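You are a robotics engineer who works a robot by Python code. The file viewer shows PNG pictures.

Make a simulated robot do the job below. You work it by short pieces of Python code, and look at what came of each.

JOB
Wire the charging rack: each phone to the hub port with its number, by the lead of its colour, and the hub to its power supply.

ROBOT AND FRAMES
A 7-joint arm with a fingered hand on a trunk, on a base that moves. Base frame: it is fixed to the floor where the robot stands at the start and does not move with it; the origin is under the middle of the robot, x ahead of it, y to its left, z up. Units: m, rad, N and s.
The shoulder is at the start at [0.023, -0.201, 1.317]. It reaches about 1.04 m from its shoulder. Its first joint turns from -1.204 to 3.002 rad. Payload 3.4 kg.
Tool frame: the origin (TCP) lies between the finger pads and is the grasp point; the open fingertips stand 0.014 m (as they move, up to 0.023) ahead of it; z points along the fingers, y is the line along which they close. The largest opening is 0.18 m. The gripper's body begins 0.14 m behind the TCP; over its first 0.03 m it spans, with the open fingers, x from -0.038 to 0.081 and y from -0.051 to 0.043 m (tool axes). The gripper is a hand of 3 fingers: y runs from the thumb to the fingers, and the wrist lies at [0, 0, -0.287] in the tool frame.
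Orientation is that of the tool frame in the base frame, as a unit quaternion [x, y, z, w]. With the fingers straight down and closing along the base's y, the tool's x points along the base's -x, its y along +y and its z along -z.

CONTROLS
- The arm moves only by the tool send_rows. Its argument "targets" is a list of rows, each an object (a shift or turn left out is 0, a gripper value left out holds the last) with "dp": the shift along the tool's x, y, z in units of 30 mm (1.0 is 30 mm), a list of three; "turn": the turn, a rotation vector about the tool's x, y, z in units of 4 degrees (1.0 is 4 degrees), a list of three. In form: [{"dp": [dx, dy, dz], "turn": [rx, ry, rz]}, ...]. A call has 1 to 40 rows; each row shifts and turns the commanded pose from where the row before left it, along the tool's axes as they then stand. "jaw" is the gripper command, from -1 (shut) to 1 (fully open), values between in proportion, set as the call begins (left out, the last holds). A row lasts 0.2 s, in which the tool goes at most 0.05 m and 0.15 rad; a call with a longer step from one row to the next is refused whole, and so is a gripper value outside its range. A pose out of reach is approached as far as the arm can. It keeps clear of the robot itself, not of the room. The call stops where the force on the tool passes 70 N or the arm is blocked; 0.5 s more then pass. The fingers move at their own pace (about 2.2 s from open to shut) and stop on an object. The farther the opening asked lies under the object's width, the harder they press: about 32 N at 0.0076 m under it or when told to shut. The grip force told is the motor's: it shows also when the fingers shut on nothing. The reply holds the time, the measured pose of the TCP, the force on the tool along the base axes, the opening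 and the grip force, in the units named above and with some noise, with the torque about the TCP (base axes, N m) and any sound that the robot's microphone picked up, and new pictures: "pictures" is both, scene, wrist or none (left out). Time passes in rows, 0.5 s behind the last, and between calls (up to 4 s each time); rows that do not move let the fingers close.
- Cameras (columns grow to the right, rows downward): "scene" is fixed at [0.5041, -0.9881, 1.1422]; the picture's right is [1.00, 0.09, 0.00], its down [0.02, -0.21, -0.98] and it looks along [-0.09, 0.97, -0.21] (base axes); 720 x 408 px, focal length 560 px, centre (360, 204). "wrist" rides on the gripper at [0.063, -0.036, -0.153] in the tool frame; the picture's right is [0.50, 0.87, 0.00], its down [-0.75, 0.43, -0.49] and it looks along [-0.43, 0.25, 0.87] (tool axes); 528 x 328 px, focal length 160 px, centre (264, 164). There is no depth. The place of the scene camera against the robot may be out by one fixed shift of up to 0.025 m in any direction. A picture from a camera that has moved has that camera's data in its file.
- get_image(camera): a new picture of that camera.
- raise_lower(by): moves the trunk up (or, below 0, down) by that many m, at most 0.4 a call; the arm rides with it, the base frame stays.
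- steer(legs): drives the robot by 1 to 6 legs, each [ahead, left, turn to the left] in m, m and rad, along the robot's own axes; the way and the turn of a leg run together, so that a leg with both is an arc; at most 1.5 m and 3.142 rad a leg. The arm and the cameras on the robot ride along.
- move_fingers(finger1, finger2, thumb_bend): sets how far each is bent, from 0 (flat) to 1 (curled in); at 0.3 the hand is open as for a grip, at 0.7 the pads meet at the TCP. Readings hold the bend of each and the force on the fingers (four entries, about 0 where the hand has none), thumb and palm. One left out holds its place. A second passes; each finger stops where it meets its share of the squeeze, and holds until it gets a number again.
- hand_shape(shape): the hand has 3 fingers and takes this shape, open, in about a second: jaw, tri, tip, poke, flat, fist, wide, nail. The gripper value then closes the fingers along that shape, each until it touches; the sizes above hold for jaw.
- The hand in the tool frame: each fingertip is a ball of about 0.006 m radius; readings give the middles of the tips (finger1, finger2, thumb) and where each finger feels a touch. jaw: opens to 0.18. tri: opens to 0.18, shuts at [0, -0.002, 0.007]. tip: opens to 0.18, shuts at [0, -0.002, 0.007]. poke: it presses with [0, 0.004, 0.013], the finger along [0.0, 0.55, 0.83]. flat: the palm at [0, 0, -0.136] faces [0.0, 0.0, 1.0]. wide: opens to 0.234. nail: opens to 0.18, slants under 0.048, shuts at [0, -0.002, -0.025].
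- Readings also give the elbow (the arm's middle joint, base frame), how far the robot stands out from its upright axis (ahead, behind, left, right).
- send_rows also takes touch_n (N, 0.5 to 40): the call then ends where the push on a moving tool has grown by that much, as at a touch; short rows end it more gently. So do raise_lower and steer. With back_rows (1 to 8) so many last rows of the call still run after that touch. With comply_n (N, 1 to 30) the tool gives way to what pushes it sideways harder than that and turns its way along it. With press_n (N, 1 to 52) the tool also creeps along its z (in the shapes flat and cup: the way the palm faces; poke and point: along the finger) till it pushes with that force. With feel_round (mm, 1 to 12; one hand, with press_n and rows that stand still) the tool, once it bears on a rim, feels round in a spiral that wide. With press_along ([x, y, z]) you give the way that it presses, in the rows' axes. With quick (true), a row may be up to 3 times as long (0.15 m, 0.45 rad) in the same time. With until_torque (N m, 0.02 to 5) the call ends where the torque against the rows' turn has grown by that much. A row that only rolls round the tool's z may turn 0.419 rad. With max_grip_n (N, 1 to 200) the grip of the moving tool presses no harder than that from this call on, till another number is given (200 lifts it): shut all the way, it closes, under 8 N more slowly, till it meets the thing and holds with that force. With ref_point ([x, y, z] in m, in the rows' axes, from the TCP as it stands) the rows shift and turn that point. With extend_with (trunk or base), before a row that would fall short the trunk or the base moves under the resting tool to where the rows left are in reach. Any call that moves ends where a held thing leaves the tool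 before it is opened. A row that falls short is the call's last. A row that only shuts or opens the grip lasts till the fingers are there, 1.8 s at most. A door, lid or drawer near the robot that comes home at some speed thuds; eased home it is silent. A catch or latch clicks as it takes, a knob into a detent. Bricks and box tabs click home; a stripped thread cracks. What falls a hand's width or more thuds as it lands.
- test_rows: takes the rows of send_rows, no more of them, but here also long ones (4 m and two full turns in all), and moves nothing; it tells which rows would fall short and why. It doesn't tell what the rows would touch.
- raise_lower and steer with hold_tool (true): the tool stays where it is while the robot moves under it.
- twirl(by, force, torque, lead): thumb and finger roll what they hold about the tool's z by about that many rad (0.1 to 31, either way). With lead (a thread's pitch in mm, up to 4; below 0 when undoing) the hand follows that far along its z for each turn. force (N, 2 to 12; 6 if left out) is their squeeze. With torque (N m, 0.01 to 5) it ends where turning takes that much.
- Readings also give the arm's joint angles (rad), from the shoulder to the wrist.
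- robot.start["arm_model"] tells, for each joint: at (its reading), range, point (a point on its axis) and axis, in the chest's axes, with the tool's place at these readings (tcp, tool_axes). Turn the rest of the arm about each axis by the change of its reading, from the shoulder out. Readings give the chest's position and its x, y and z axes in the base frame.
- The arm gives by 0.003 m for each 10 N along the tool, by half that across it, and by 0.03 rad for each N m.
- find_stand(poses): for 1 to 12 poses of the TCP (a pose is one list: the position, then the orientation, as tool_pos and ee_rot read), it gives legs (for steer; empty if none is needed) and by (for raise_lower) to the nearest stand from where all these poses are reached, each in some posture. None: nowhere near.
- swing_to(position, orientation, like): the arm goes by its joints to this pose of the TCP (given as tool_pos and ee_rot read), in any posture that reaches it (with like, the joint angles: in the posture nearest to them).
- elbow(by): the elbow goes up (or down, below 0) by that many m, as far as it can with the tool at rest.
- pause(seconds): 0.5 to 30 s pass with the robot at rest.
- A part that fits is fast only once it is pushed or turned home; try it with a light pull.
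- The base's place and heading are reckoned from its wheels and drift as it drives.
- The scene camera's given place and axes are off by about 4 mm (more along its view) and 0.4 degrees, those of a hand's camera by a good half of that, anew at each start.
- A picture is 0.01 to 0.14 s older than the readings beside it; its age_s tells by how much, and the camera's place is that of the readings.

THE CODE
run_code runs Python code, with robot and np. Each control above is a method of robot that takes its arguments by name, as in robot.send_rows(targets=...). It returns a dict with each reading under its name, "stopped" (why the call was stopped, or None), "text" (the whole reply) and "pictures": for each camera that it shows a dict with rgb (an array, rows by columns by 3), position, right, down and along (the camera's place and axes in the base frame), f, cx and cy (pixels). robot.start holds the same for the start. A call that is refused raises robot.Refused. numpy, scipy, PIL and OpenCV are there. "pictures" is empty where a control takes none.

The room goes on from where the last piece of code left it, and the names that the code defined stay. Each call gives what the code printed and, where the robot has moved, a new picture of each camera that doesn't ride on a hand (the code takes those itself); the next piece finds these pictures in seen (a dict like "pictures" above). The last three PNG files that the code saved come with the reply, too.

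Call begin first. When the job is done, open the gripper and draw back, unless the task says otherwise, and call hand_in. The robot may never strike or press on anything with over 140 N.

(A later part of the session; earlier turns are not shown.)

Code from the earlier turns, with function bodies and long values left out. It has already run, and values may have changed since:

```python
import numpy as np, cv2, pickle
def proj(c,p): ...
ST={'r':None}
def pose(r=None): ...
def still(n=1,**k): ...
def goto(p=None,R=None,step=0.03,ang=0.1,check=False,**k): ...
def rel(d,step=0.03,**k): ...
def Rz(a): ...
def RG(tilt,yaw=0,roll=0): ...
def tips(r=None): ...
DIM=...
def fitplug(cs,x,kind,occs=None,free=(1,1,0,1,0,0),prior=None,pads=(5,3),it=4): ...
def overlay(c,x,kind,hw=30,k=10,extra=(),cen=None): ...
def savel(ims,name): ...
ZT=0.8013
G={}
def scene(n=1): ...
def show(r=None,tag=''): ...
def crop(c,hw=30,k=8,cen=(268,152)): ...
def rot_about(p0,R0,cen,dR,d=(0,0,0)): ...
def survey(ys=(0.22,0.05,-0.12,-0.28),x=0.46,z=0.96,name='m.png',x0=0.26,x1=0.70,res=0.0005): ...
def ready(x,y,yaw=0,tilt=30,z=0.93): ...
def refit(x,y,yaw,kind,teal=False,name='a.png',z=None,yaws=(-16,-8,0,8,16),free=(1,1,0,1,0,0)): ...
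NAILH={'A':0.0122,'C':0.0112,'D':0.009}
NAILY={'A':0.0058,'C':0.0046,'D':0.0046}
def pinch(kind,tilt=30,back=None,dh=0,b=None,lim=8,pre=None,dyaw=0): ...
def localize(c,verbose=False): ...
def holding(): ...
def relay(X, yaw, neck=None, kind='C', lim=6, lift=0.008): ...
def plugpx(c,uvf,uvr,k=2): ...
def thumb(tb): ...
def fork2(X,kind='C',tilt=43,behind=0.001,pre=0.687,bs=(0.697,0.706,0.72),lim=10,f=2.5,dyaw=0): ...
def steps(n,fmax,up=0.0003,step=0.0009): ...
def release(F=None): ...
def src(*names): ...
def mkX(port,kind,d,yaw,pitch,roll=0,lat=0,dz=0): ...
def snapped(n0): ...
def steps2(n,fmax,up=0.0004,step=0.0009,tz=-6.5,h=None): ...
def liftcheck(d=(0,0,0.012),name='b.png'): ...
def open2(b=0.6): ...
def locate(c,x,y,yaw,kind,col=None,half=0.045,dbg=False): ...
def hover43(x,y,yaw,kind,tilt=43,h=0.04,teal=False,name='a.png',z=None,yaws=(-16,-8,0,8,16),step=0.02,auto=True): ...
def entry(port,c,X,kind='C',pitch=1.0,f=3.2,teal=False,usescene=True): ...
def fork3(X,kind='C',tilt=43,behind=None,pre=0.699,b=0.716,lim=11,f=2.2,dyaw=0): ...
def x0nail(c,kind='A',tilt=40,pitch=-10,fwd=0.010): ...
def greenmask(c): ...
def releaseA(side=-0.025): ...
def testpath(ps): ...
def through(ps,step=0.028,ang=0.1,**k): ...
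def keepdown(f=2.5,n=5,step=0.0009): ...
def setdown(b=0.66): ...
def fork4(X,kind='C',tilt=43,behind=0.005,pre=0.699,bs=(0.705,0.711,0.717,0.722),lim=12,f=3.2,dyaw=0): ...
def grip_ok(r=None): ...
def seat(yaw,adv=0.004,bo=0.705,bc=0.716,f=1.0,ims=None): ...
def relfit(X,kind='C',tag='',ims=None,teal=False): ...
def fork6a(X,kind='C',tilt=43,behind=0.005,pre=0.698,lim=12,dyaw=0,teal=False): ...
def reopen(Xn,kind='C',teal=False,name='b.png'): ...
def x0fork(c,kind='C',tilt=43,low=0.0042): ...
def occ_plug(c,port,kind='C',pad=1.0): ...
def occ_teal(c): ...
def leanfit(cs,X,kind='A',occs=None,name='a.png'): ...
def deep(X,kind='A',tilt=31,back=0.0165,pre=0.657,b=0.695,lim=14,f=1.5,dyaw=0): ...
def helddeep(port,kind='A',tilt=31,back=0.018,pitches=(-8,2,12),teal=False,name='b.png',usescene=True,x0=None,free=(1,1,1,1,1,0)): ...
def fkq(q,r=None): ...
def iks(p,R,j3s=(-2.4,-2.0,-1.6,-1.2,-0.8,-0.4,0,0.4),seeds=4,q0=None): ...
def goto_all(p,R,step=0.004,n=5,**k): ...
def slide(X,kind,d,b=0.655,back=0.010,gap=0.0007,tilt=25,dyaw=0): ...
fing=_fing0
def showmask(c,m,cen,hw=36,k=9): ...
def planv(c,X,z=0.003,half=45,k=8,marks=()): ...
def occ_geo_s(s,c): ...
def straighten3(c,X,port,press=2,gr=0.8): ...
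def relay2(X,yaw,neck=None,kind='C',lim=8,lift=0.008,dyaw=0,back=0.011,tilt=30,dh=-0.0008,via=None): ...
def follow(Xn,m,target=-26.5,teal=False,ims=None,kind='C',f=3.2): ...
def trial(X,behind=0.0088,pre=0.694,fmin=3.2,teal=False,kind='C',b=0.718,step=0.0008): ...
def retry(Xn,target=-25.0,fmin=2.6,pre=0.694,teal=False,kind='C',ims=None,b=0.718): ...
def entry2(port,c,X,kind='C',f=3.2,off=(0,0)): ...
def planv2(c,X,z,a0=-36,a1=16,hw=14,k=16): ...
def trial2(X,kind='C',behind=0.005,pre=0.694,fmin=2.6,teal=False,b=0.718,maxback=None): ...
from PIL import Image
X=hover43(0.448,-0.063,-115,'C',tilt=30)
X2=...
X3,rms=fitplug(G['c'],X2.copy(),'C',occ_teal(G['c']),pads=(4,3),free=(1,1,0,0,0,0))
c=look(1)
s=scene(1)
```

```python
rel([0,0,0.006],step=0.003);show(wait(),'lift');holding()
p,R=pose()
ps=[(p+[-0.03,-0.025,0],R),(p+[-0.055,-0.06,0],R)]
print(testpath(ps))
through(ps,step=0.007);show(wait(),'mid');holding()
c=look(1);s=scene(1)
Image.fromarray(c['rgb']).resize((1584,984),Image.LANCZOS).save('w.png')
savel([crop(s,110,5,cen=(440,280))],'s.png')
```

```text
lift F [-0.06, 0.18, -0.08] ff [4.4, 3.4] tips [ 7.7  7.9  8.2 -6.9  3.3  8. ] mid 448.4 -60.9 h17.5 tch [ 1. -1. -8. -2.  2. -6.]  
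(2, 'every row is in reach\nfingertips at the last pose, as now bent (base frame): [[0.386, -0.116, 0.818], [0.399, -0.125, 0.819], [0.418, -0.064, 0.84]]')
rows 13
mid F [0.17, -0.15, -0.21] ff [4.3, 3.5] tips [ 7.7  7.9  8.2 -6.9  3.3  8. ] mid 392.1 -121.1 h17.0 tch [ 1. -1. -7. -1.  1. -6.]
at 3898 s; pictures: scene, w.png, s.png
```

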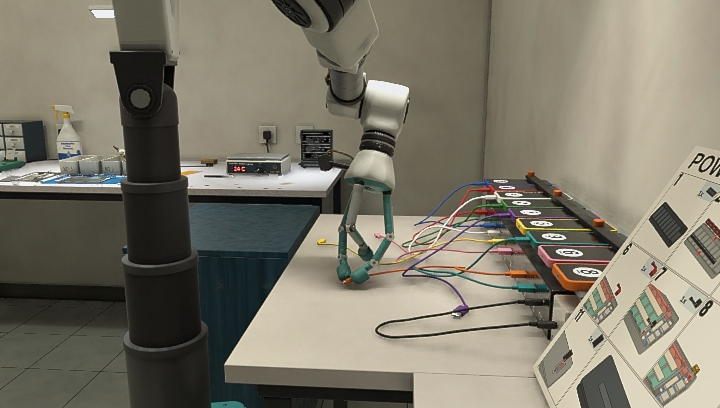

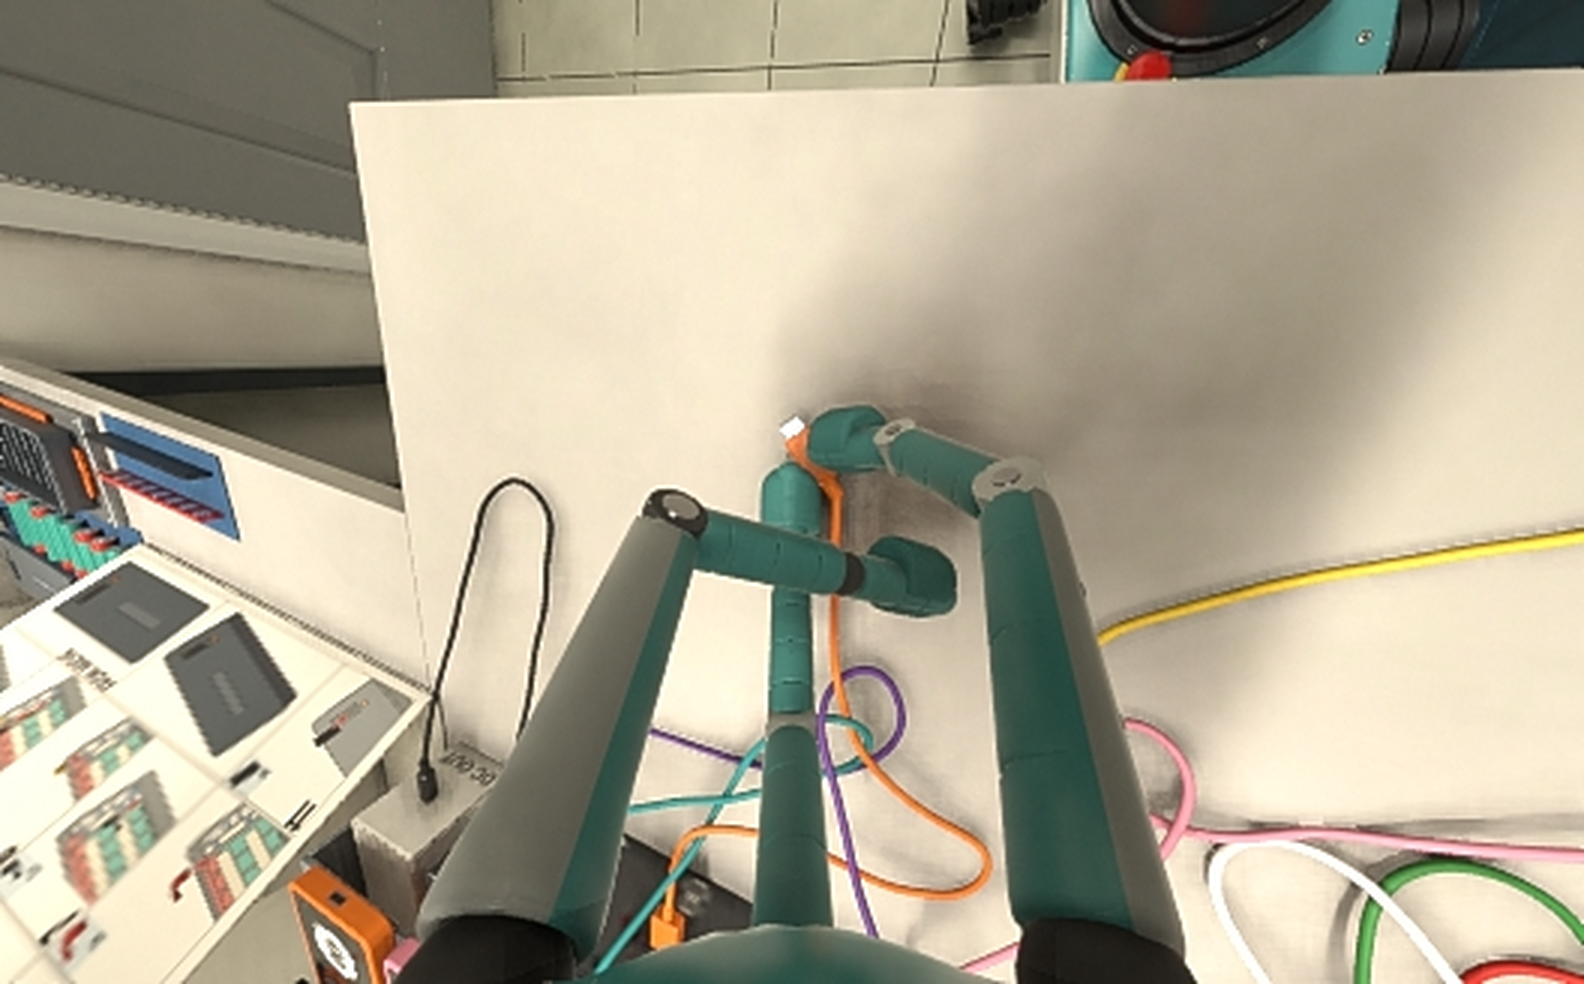

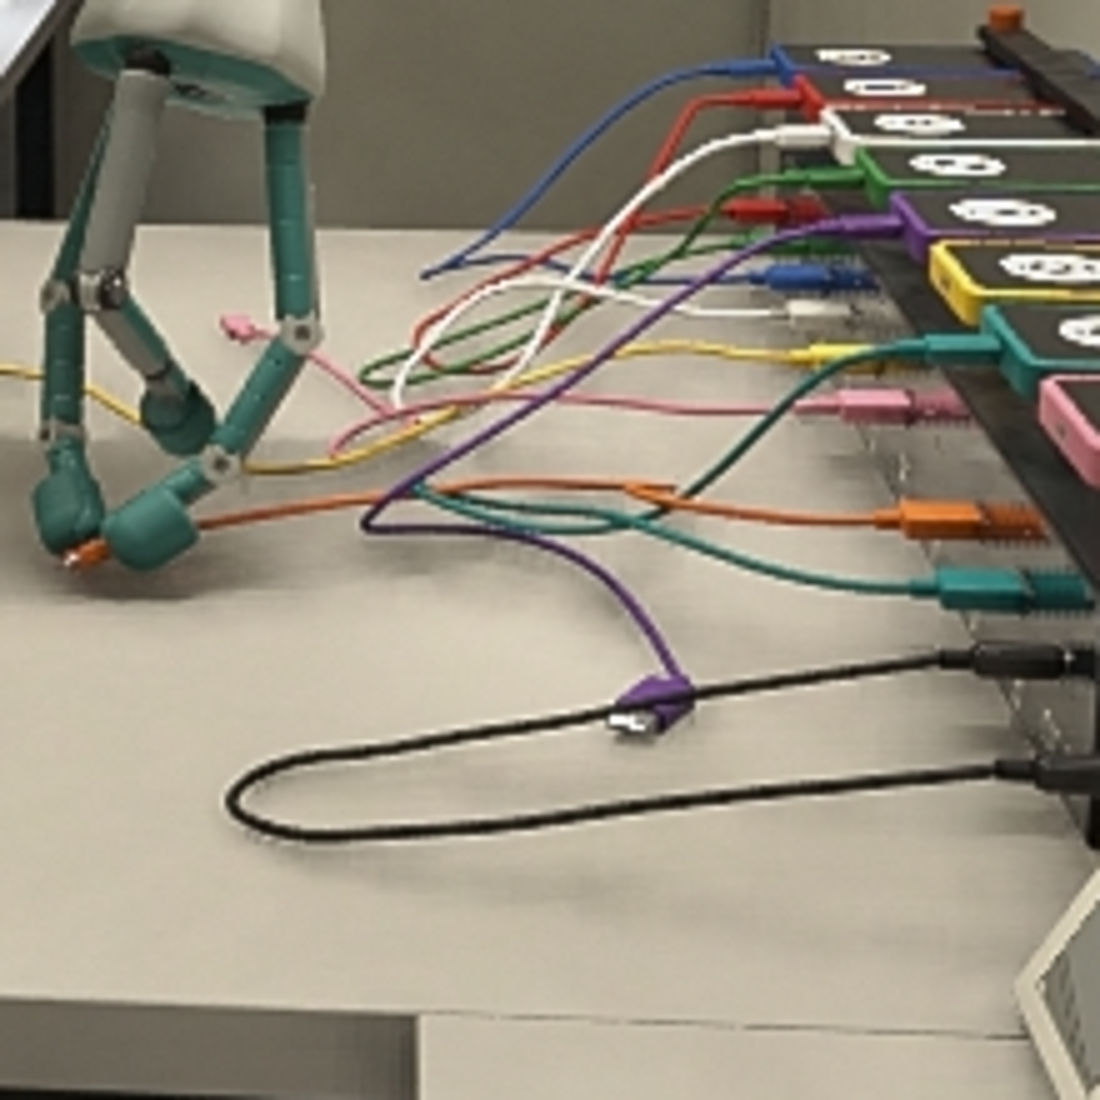

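```python
p,R=pose();m=tips()[:2].mean(0)
p1,R1=rot_about(p,R,m,Rz(-25))
ps=[(p1+[-0.03,0,0],R1),(p1+[-0.055,-0.005,0],R1)]
print(testpath(ps))
through(ps,step=0.006,ang=0.06);show(wait(),'mid');holding()
c=look(1);s=scene(1)
Image.fromarray(c['rgb']).resize((1584,984),Image.LANCZOS).save('w.png')
savel([crop(s,130,4,cen=(420,280))],'s.png');print(ST['r']['joint angles'])
```

```text
(3, 'every row is in reach\nfingertips at the last pose, as now bent (base frame): [[0.334, -0.119, 0.817], [0.341, -0.133, 0.819], [0.384, -0.085, 0.84]]')
rows 13
mid F [0.41, 0.22, 0.18] ff [4.2, 3.5] tips [ 7.6  9.5  7.5 -6.9  4.2  6.9] mid 338.5 -124.4 h17.9 tch [-1. -2. -7. -1.  1. -6.]  
[0.974, 0.869, -1.744, 2.079, 1.229, -1.536, 0.829]
at 3902 s; pictures: scene, w.png, s.png
```

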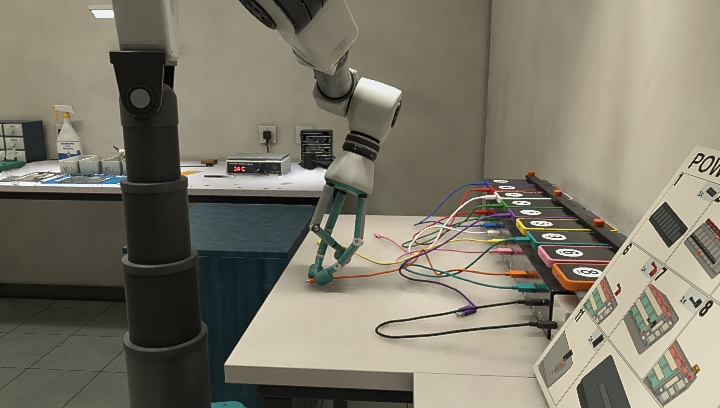

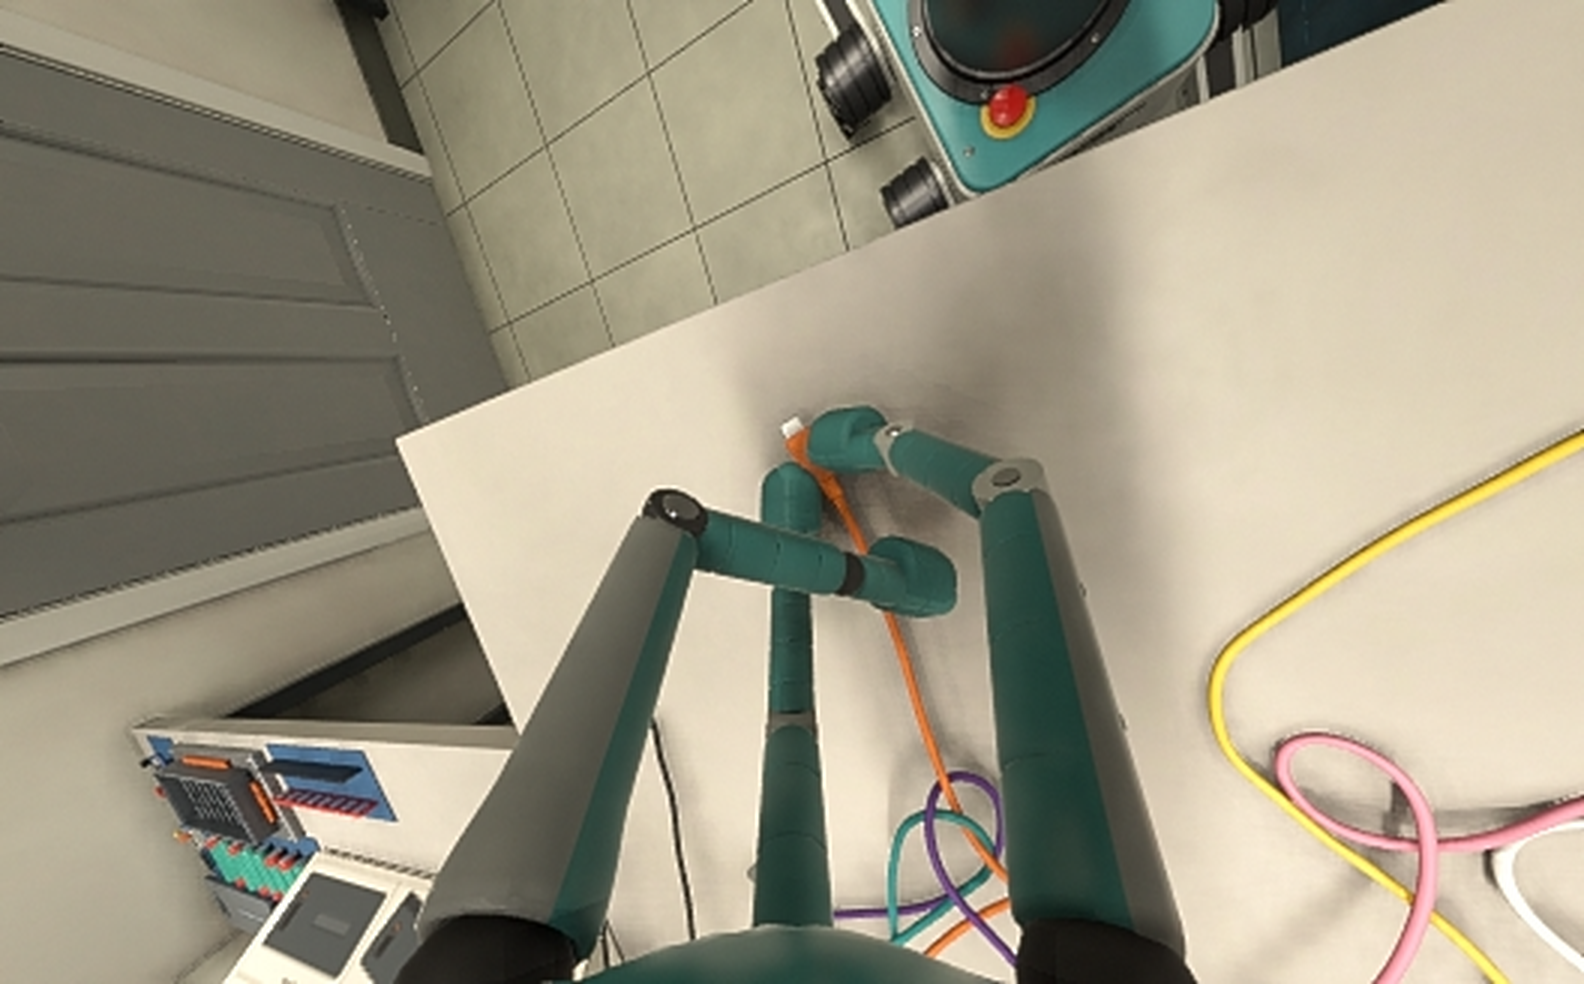

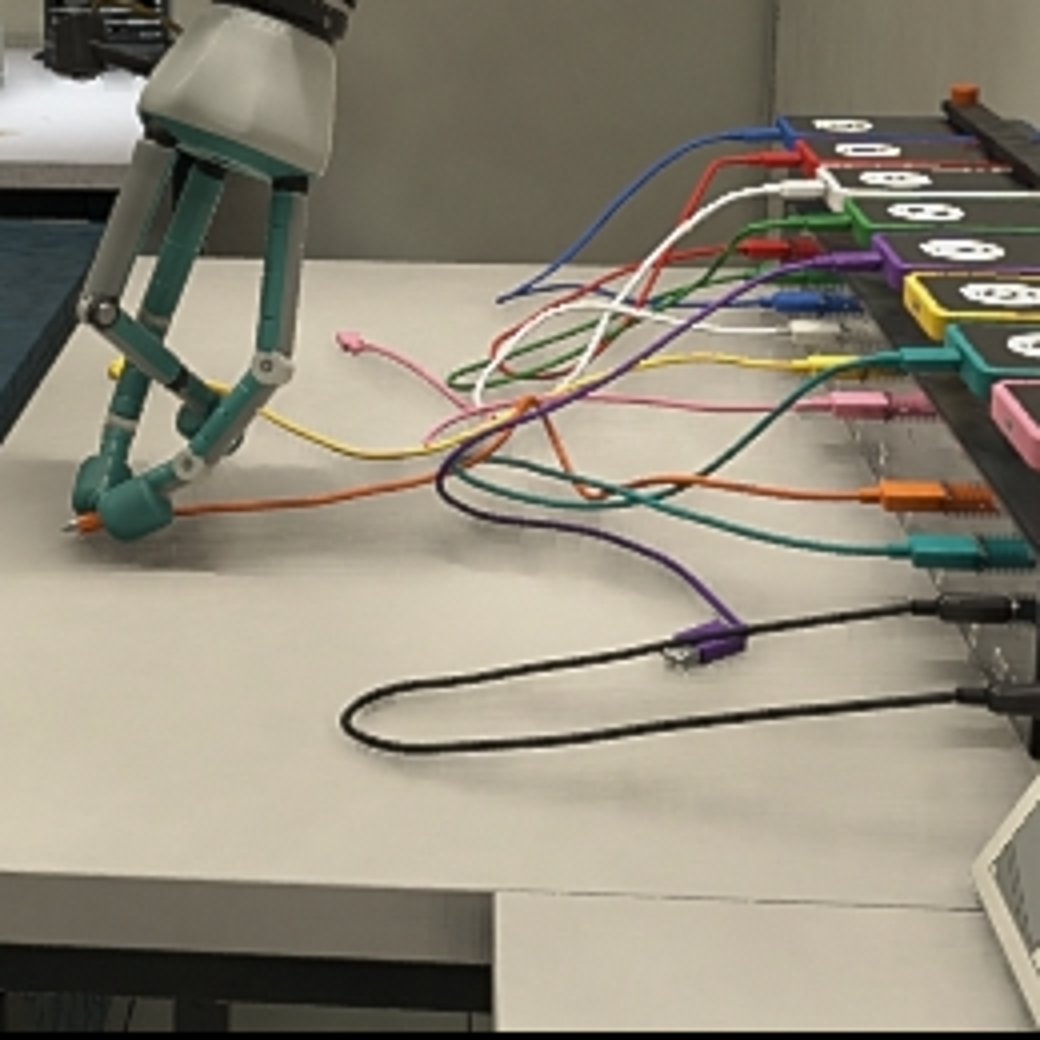

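```python
p,R=pose();m=tips()[:2].mean(0)
through([(p+[-0.008,-0.035,0],R)],step=0.006);show(wait(),'mid');holding()
setdown(b=0.655)
rel([0,0,0.06],step=0.02)
goto(np.array([0.43,-0.13,0.96]),RG(25,-90),step=0.03,ang=0.12)
survey((-0.05,-0.2),x=0.48,z=0.99)
s=scene(1);savel([crop(s,130,4,cen=(420,280))],'s.png')
```

```text
rows 6
mid F [0.58, -0.23, -0.07] ff [4.1, 3.4] tips [ 7.6  9.5  7.5 -6.9  4.2  6.9] mid 329.2 -160.8 h17.9 tch [ 0. -2. -8. -0.  1. -7.]
at 3919 s; pictures: scene, m.png, s.png
```

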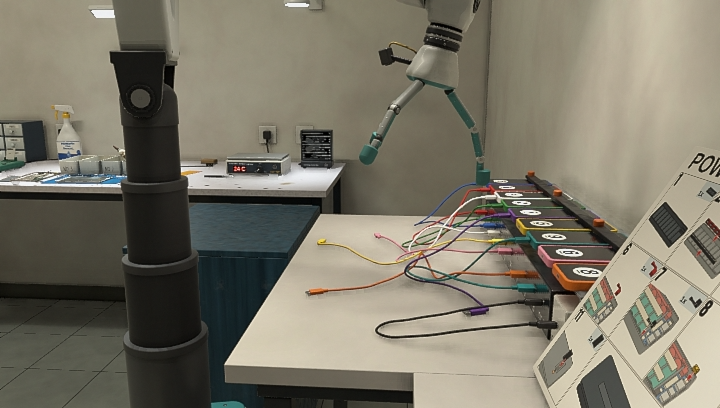

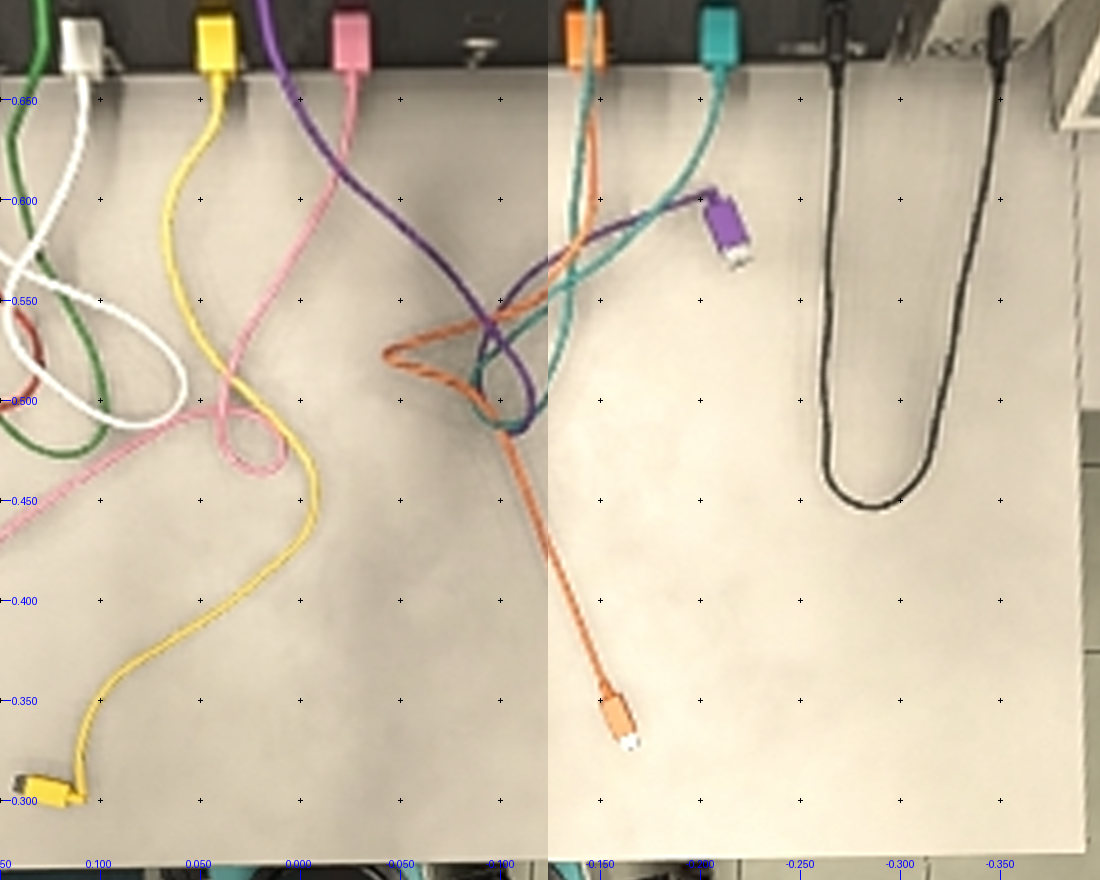

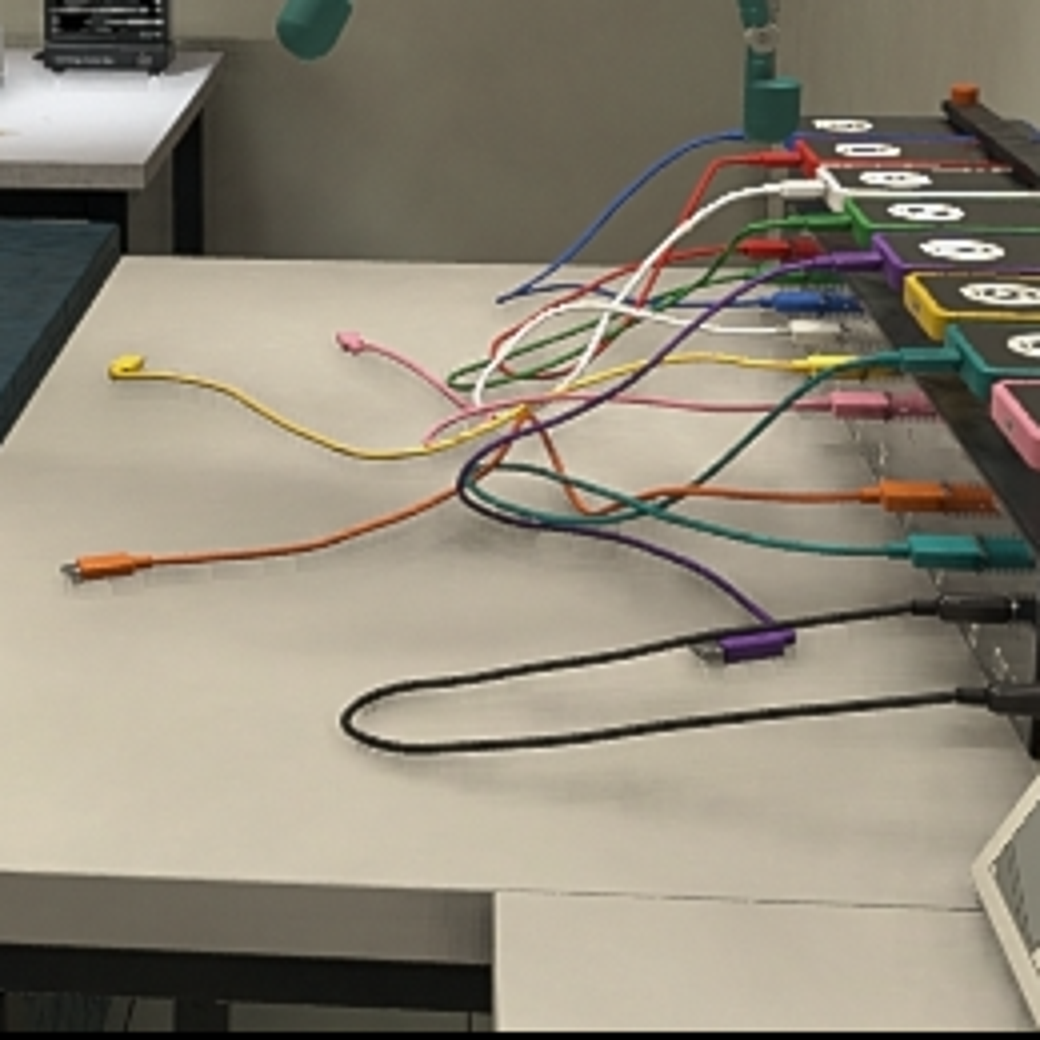

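```python
G['col']='purple'
ready(0.53,-0.215,15,30,0.95)
R=RG(30,15);T=np.array([0.587,-0.213,ZT+0.06])+Rz(15)@np.array([-0.033,-0.005,0])
goto(T-R@np.array([0,0.0025,0.0065]),R,step=0.02,ang=0.07);still(2)
x,y,yw=locate(look(1),0.587,-0.213,-160,'A')
X=refit(x,y,yw,'A')
c=G['c'];savel([planv(c,X,half=60,k=6)],'p.png')
Image.fromarray(c['rgb']).resize((1584,984),Image.LANCZOS).save('w.png')
```

```text
blob [ 0.5888 -0.2106] -154.0 area 1.11
plug [   0.5766   -0.2153    0.8048 -156.642     0.        0.    ] rms 0.46 mid [ 0.587  -0.2108  0.8048] joints [1.059, 1.353, -1.991, 2.037, 0.211, -0.663, -1.653]
at 3932 s; pictures: scene, a.png, p.png, w.png
```

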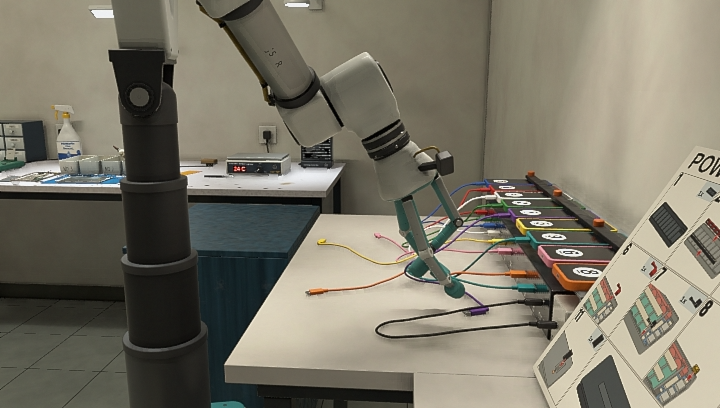

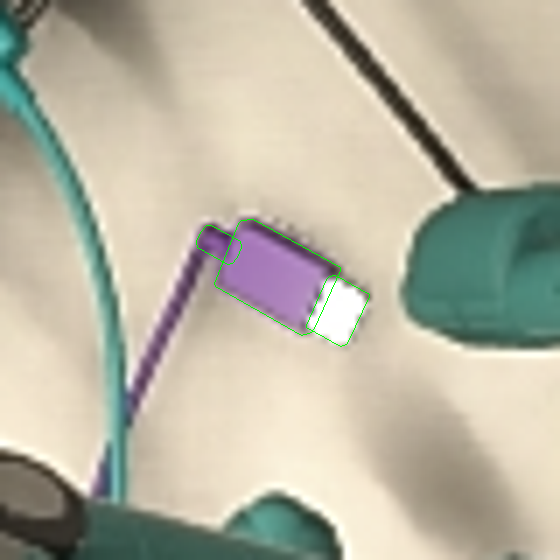

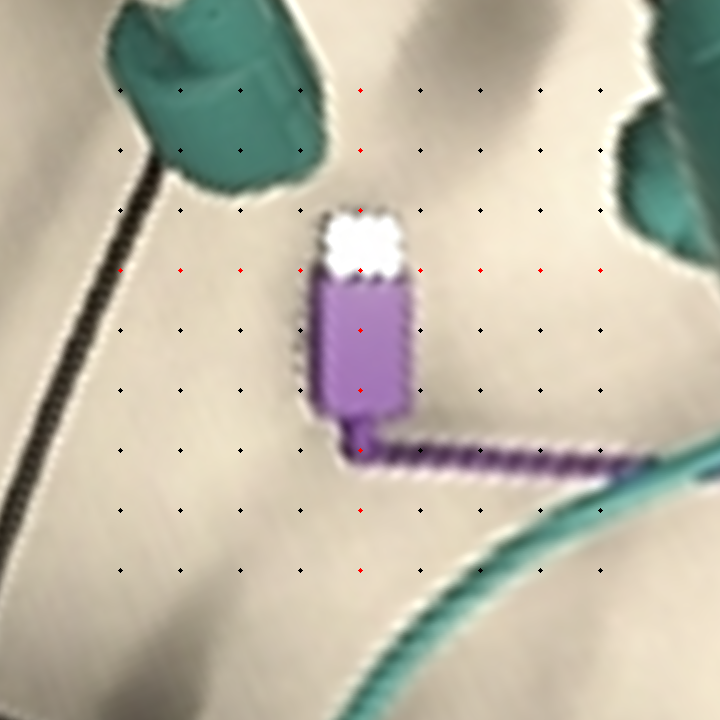

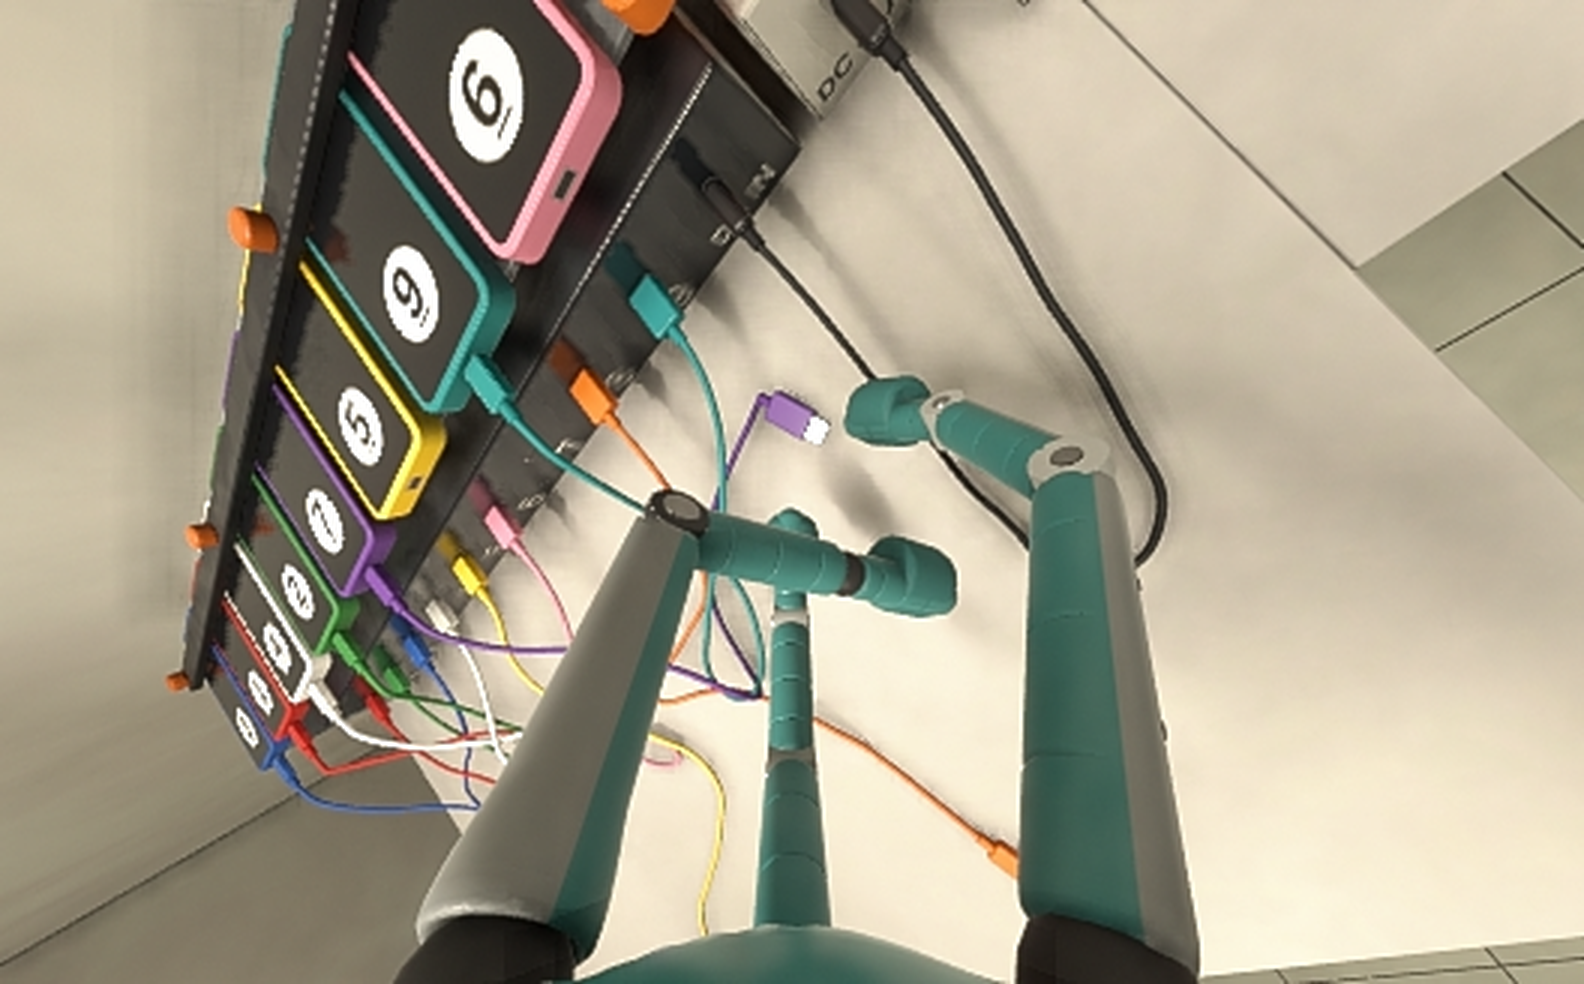

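```python
G['X']=X
pinch('A',tilt=30,back=0.010,dh=-0.0015,lim=9,pre=0.657,dyaw=180);holding()
rel([0,0,0.007],step=0.003);show(wait(),'lift');holding()
p,R=pose();m=tips()[:2].mean(0)
p1,R1=rot_about(p,R,m,Rz(22))
ps=[(p+[-0.04,0,0],R),(p1+[-0.10,0.003,0],R1)]
t=testpath(ps);print(t)
if 'every row' in t[1]:
    through(ps,step=0.006,ang=0.06);show(wait(),'mid');holding()
c=look(1);s=scene(1)
Image.fromarray(c['rgb']).resize((1584,984),Image.LANCZOS).save('w.png')
savel([crop(s,130,4,cen=(420,280))],'s.png');print(ST['r']['joint angles'])
```

```text
err [ 0.1 -0.9 -0.6]
pre F [0.04, -0.02, 0.2] ff [0.1, 0.1] tips [ 15.6   8.8   7.  -14.8   8.8   7.4] mid 584.2 -213.9 h8.2 tch [nan nan nan nan nan nan]  
closed F [-0.07, -0.99, 3.03] ff [3.9, 3.3] tips [ 10.2   4.5   8.4 -10.8   4.1   8.7] mid 587.2 -212.3 h10.5 tch [-2.  3. -5.  1. -2. -5.]  
lift F [-0.01, -0.11, -0.08] ff [2.7, 2.4] tips [ 10.3   6.7   8.9 -11.4   5.4   8.7] mid 586.1 -209.9 h14.4 tch [ 0.  4. -7.  2. -1. -6.]  
(3, 'every row is in reach\nfingertips at the last pose, as now bent (base frame): [[0.493, -0.215, 0.818], [0.479, -0.201, 0.819], [0.442, -0.255, 0.835]]')
rows 18
mid F [-0.36, -0.02, -0.02] ff [1.6, 1.7] tips [  8.2   7.5   8.8 -11.4   5.4   8.7] mid 485.4 -208.2 h15.3 tch [-1.  3. -7.  2. -2. -6.]  
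[1.084, 1.396, -2.168, 1.958, 0.042, -0.272, -1.997]
at 3946 s; pictures: scene, w.png, s.png
```

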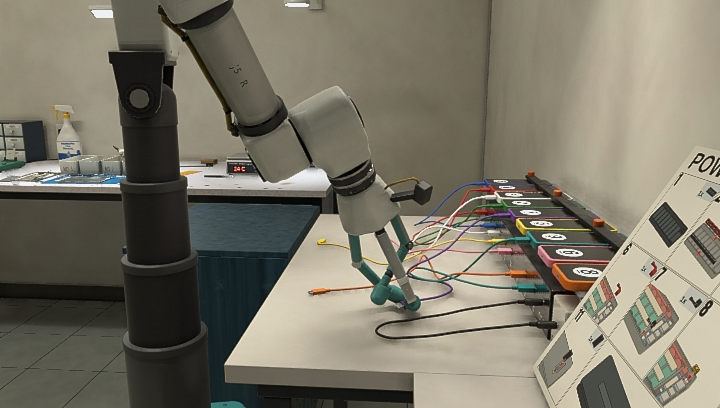

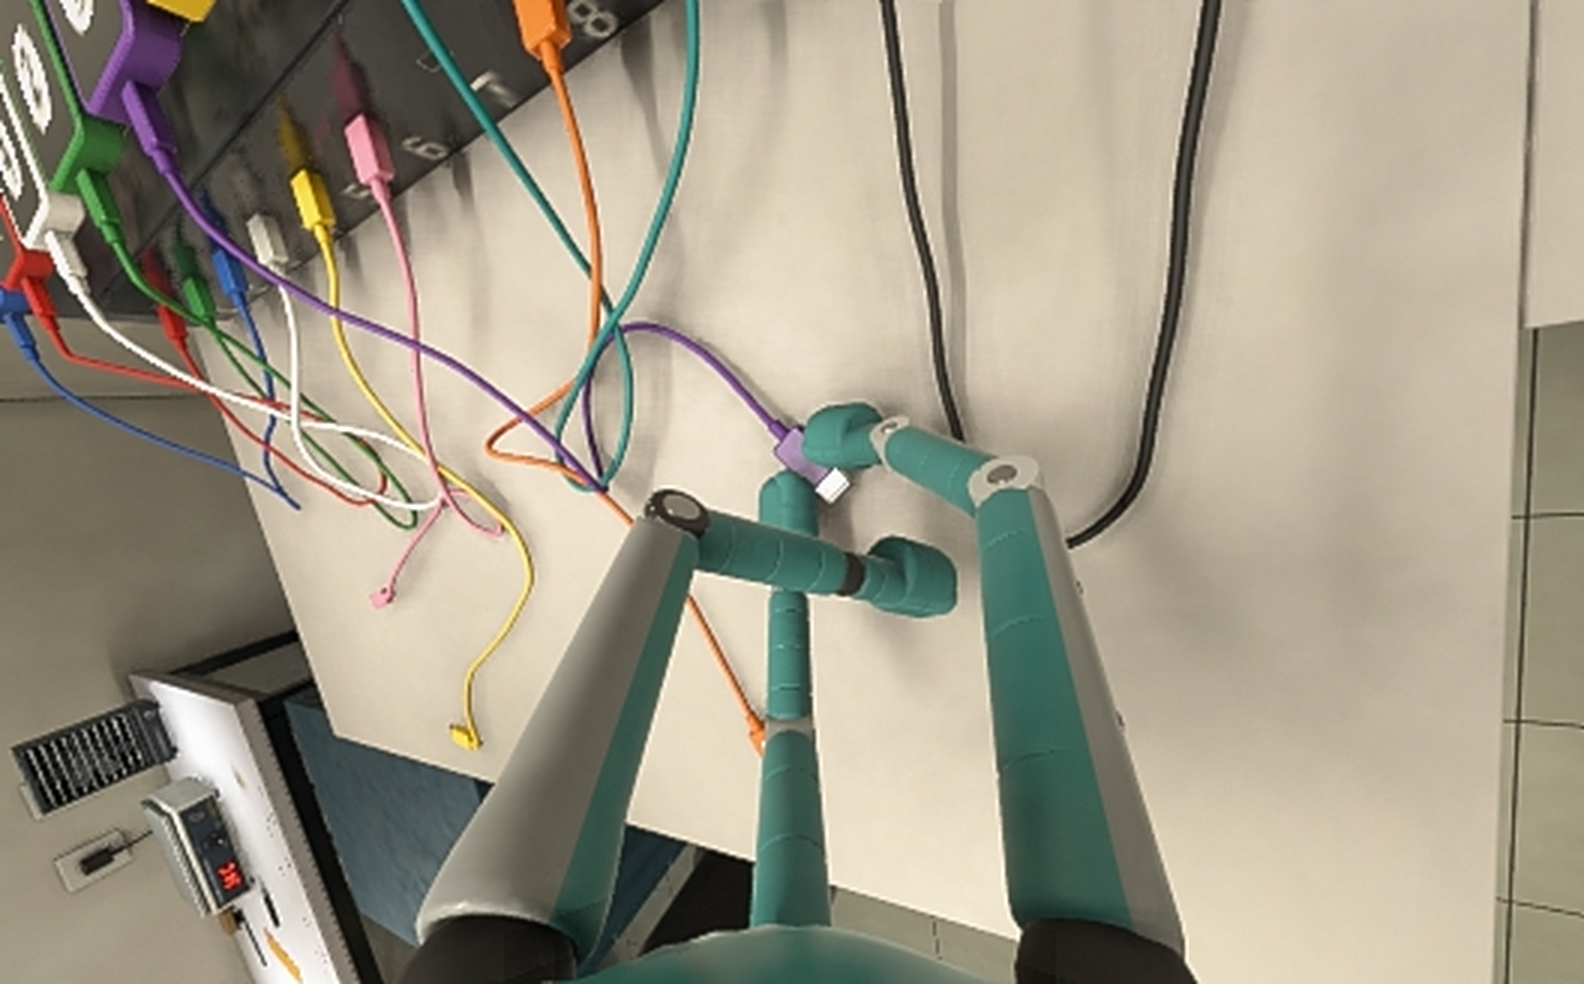

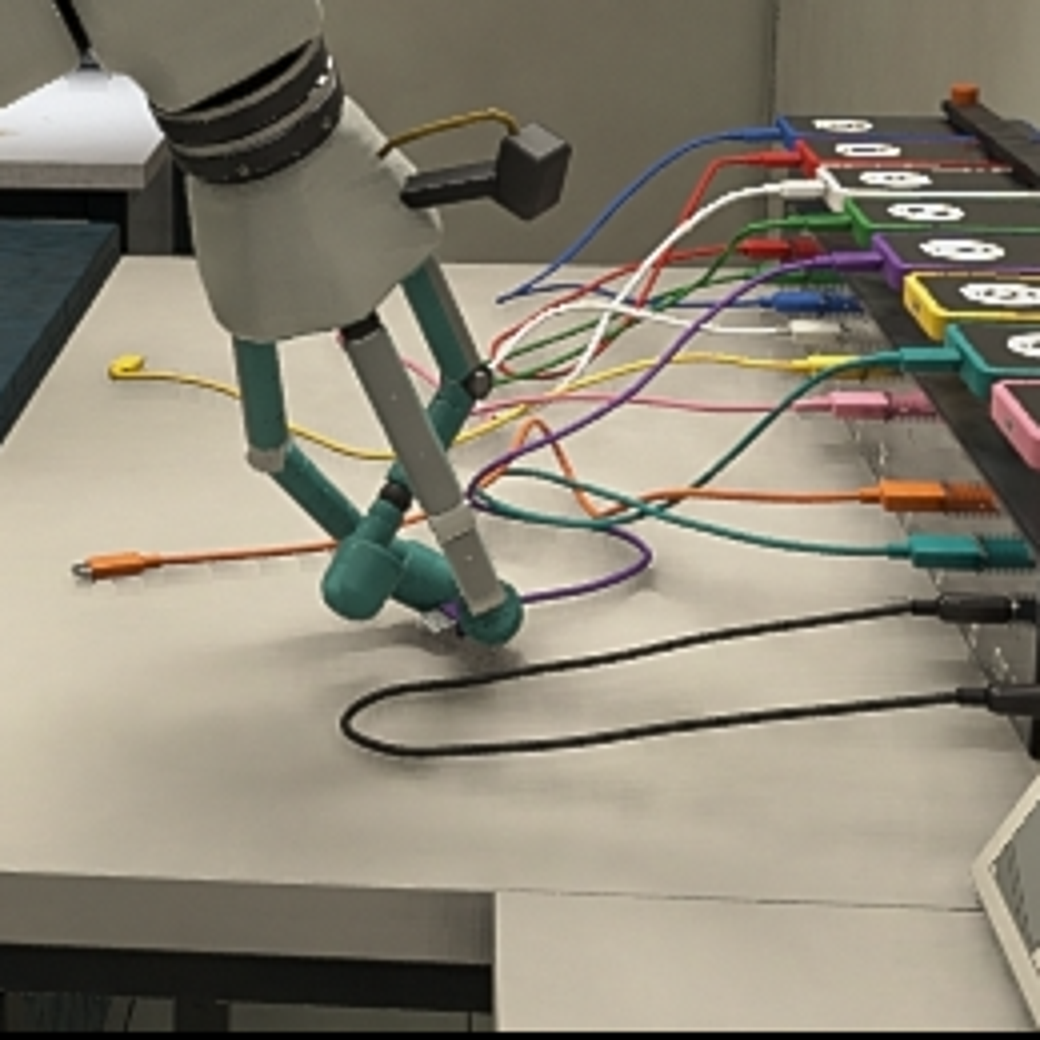

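```python
rel([0,0,-0.005],step=0.0012,touch_n=1.0);fing(0.706);show(wait(),'firm');holding()
rel([0,0,0.004],step=0.002);show(wait(),'lift');holding()
p,R=pose()
ps=[(p+[-0.085,-0.015,0],R)]
t=testpath(ps);print(t)
if 'every row' in t[1]:
    through(ps,step=0.005,ang=0.06);show(wait(),'mid')
c=look(1);s=scene(1)
Image.fromarray(c['rgb']).resize((1584,984),Image.LANCZOS).save('w.png')
savel([crop(s,130,4,cen=(420,280))],'s.png');print(ST['r']['joint angles'])
```

```text
firm F [0.24, 0.65, 2.21] ff [4.8, 5.1] tips [ 7.  -1.6  5.9 -8.6  7.2  8.4] mid 487.5 -206.7 h17.5 tch [-0.  3. -7.  2.  1. -7.]  
lift F [-0.61, -0.16, 2.3] ff [2.8, 3.1] tips [ 2.1 -0.6  5.1 -4.   8.3  7.4] mid 485.7 -208.0 h20.8 tch [-2.  3. -5.  4. -0. -5.]  
(1, 'every row is in reach\nfingertips at the last pose, as now bent (base frame): [[0.406, -0.222, 0.825], [0.397, -0.223, 0.818], [0.357, -0.27, 0.835]]')
rows 18
!! stopped in row 3: the held thing left the tool; the commanded pose is now the measured one
mid F [-0.14, -0.24, 0.23] ff [0.0, 0.0] tips [ 1.1 -0.8  5.9 -1.1  8.5  7.5] mid 483.3 -210.2 h19.7 tch [nan nan nan nan nan nan]  
[1.068, 1.407, -2.157, 1.963, 0.021, -0.271, -1.986]
at 3952 s; pictures: scene, w.png, s.png
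```

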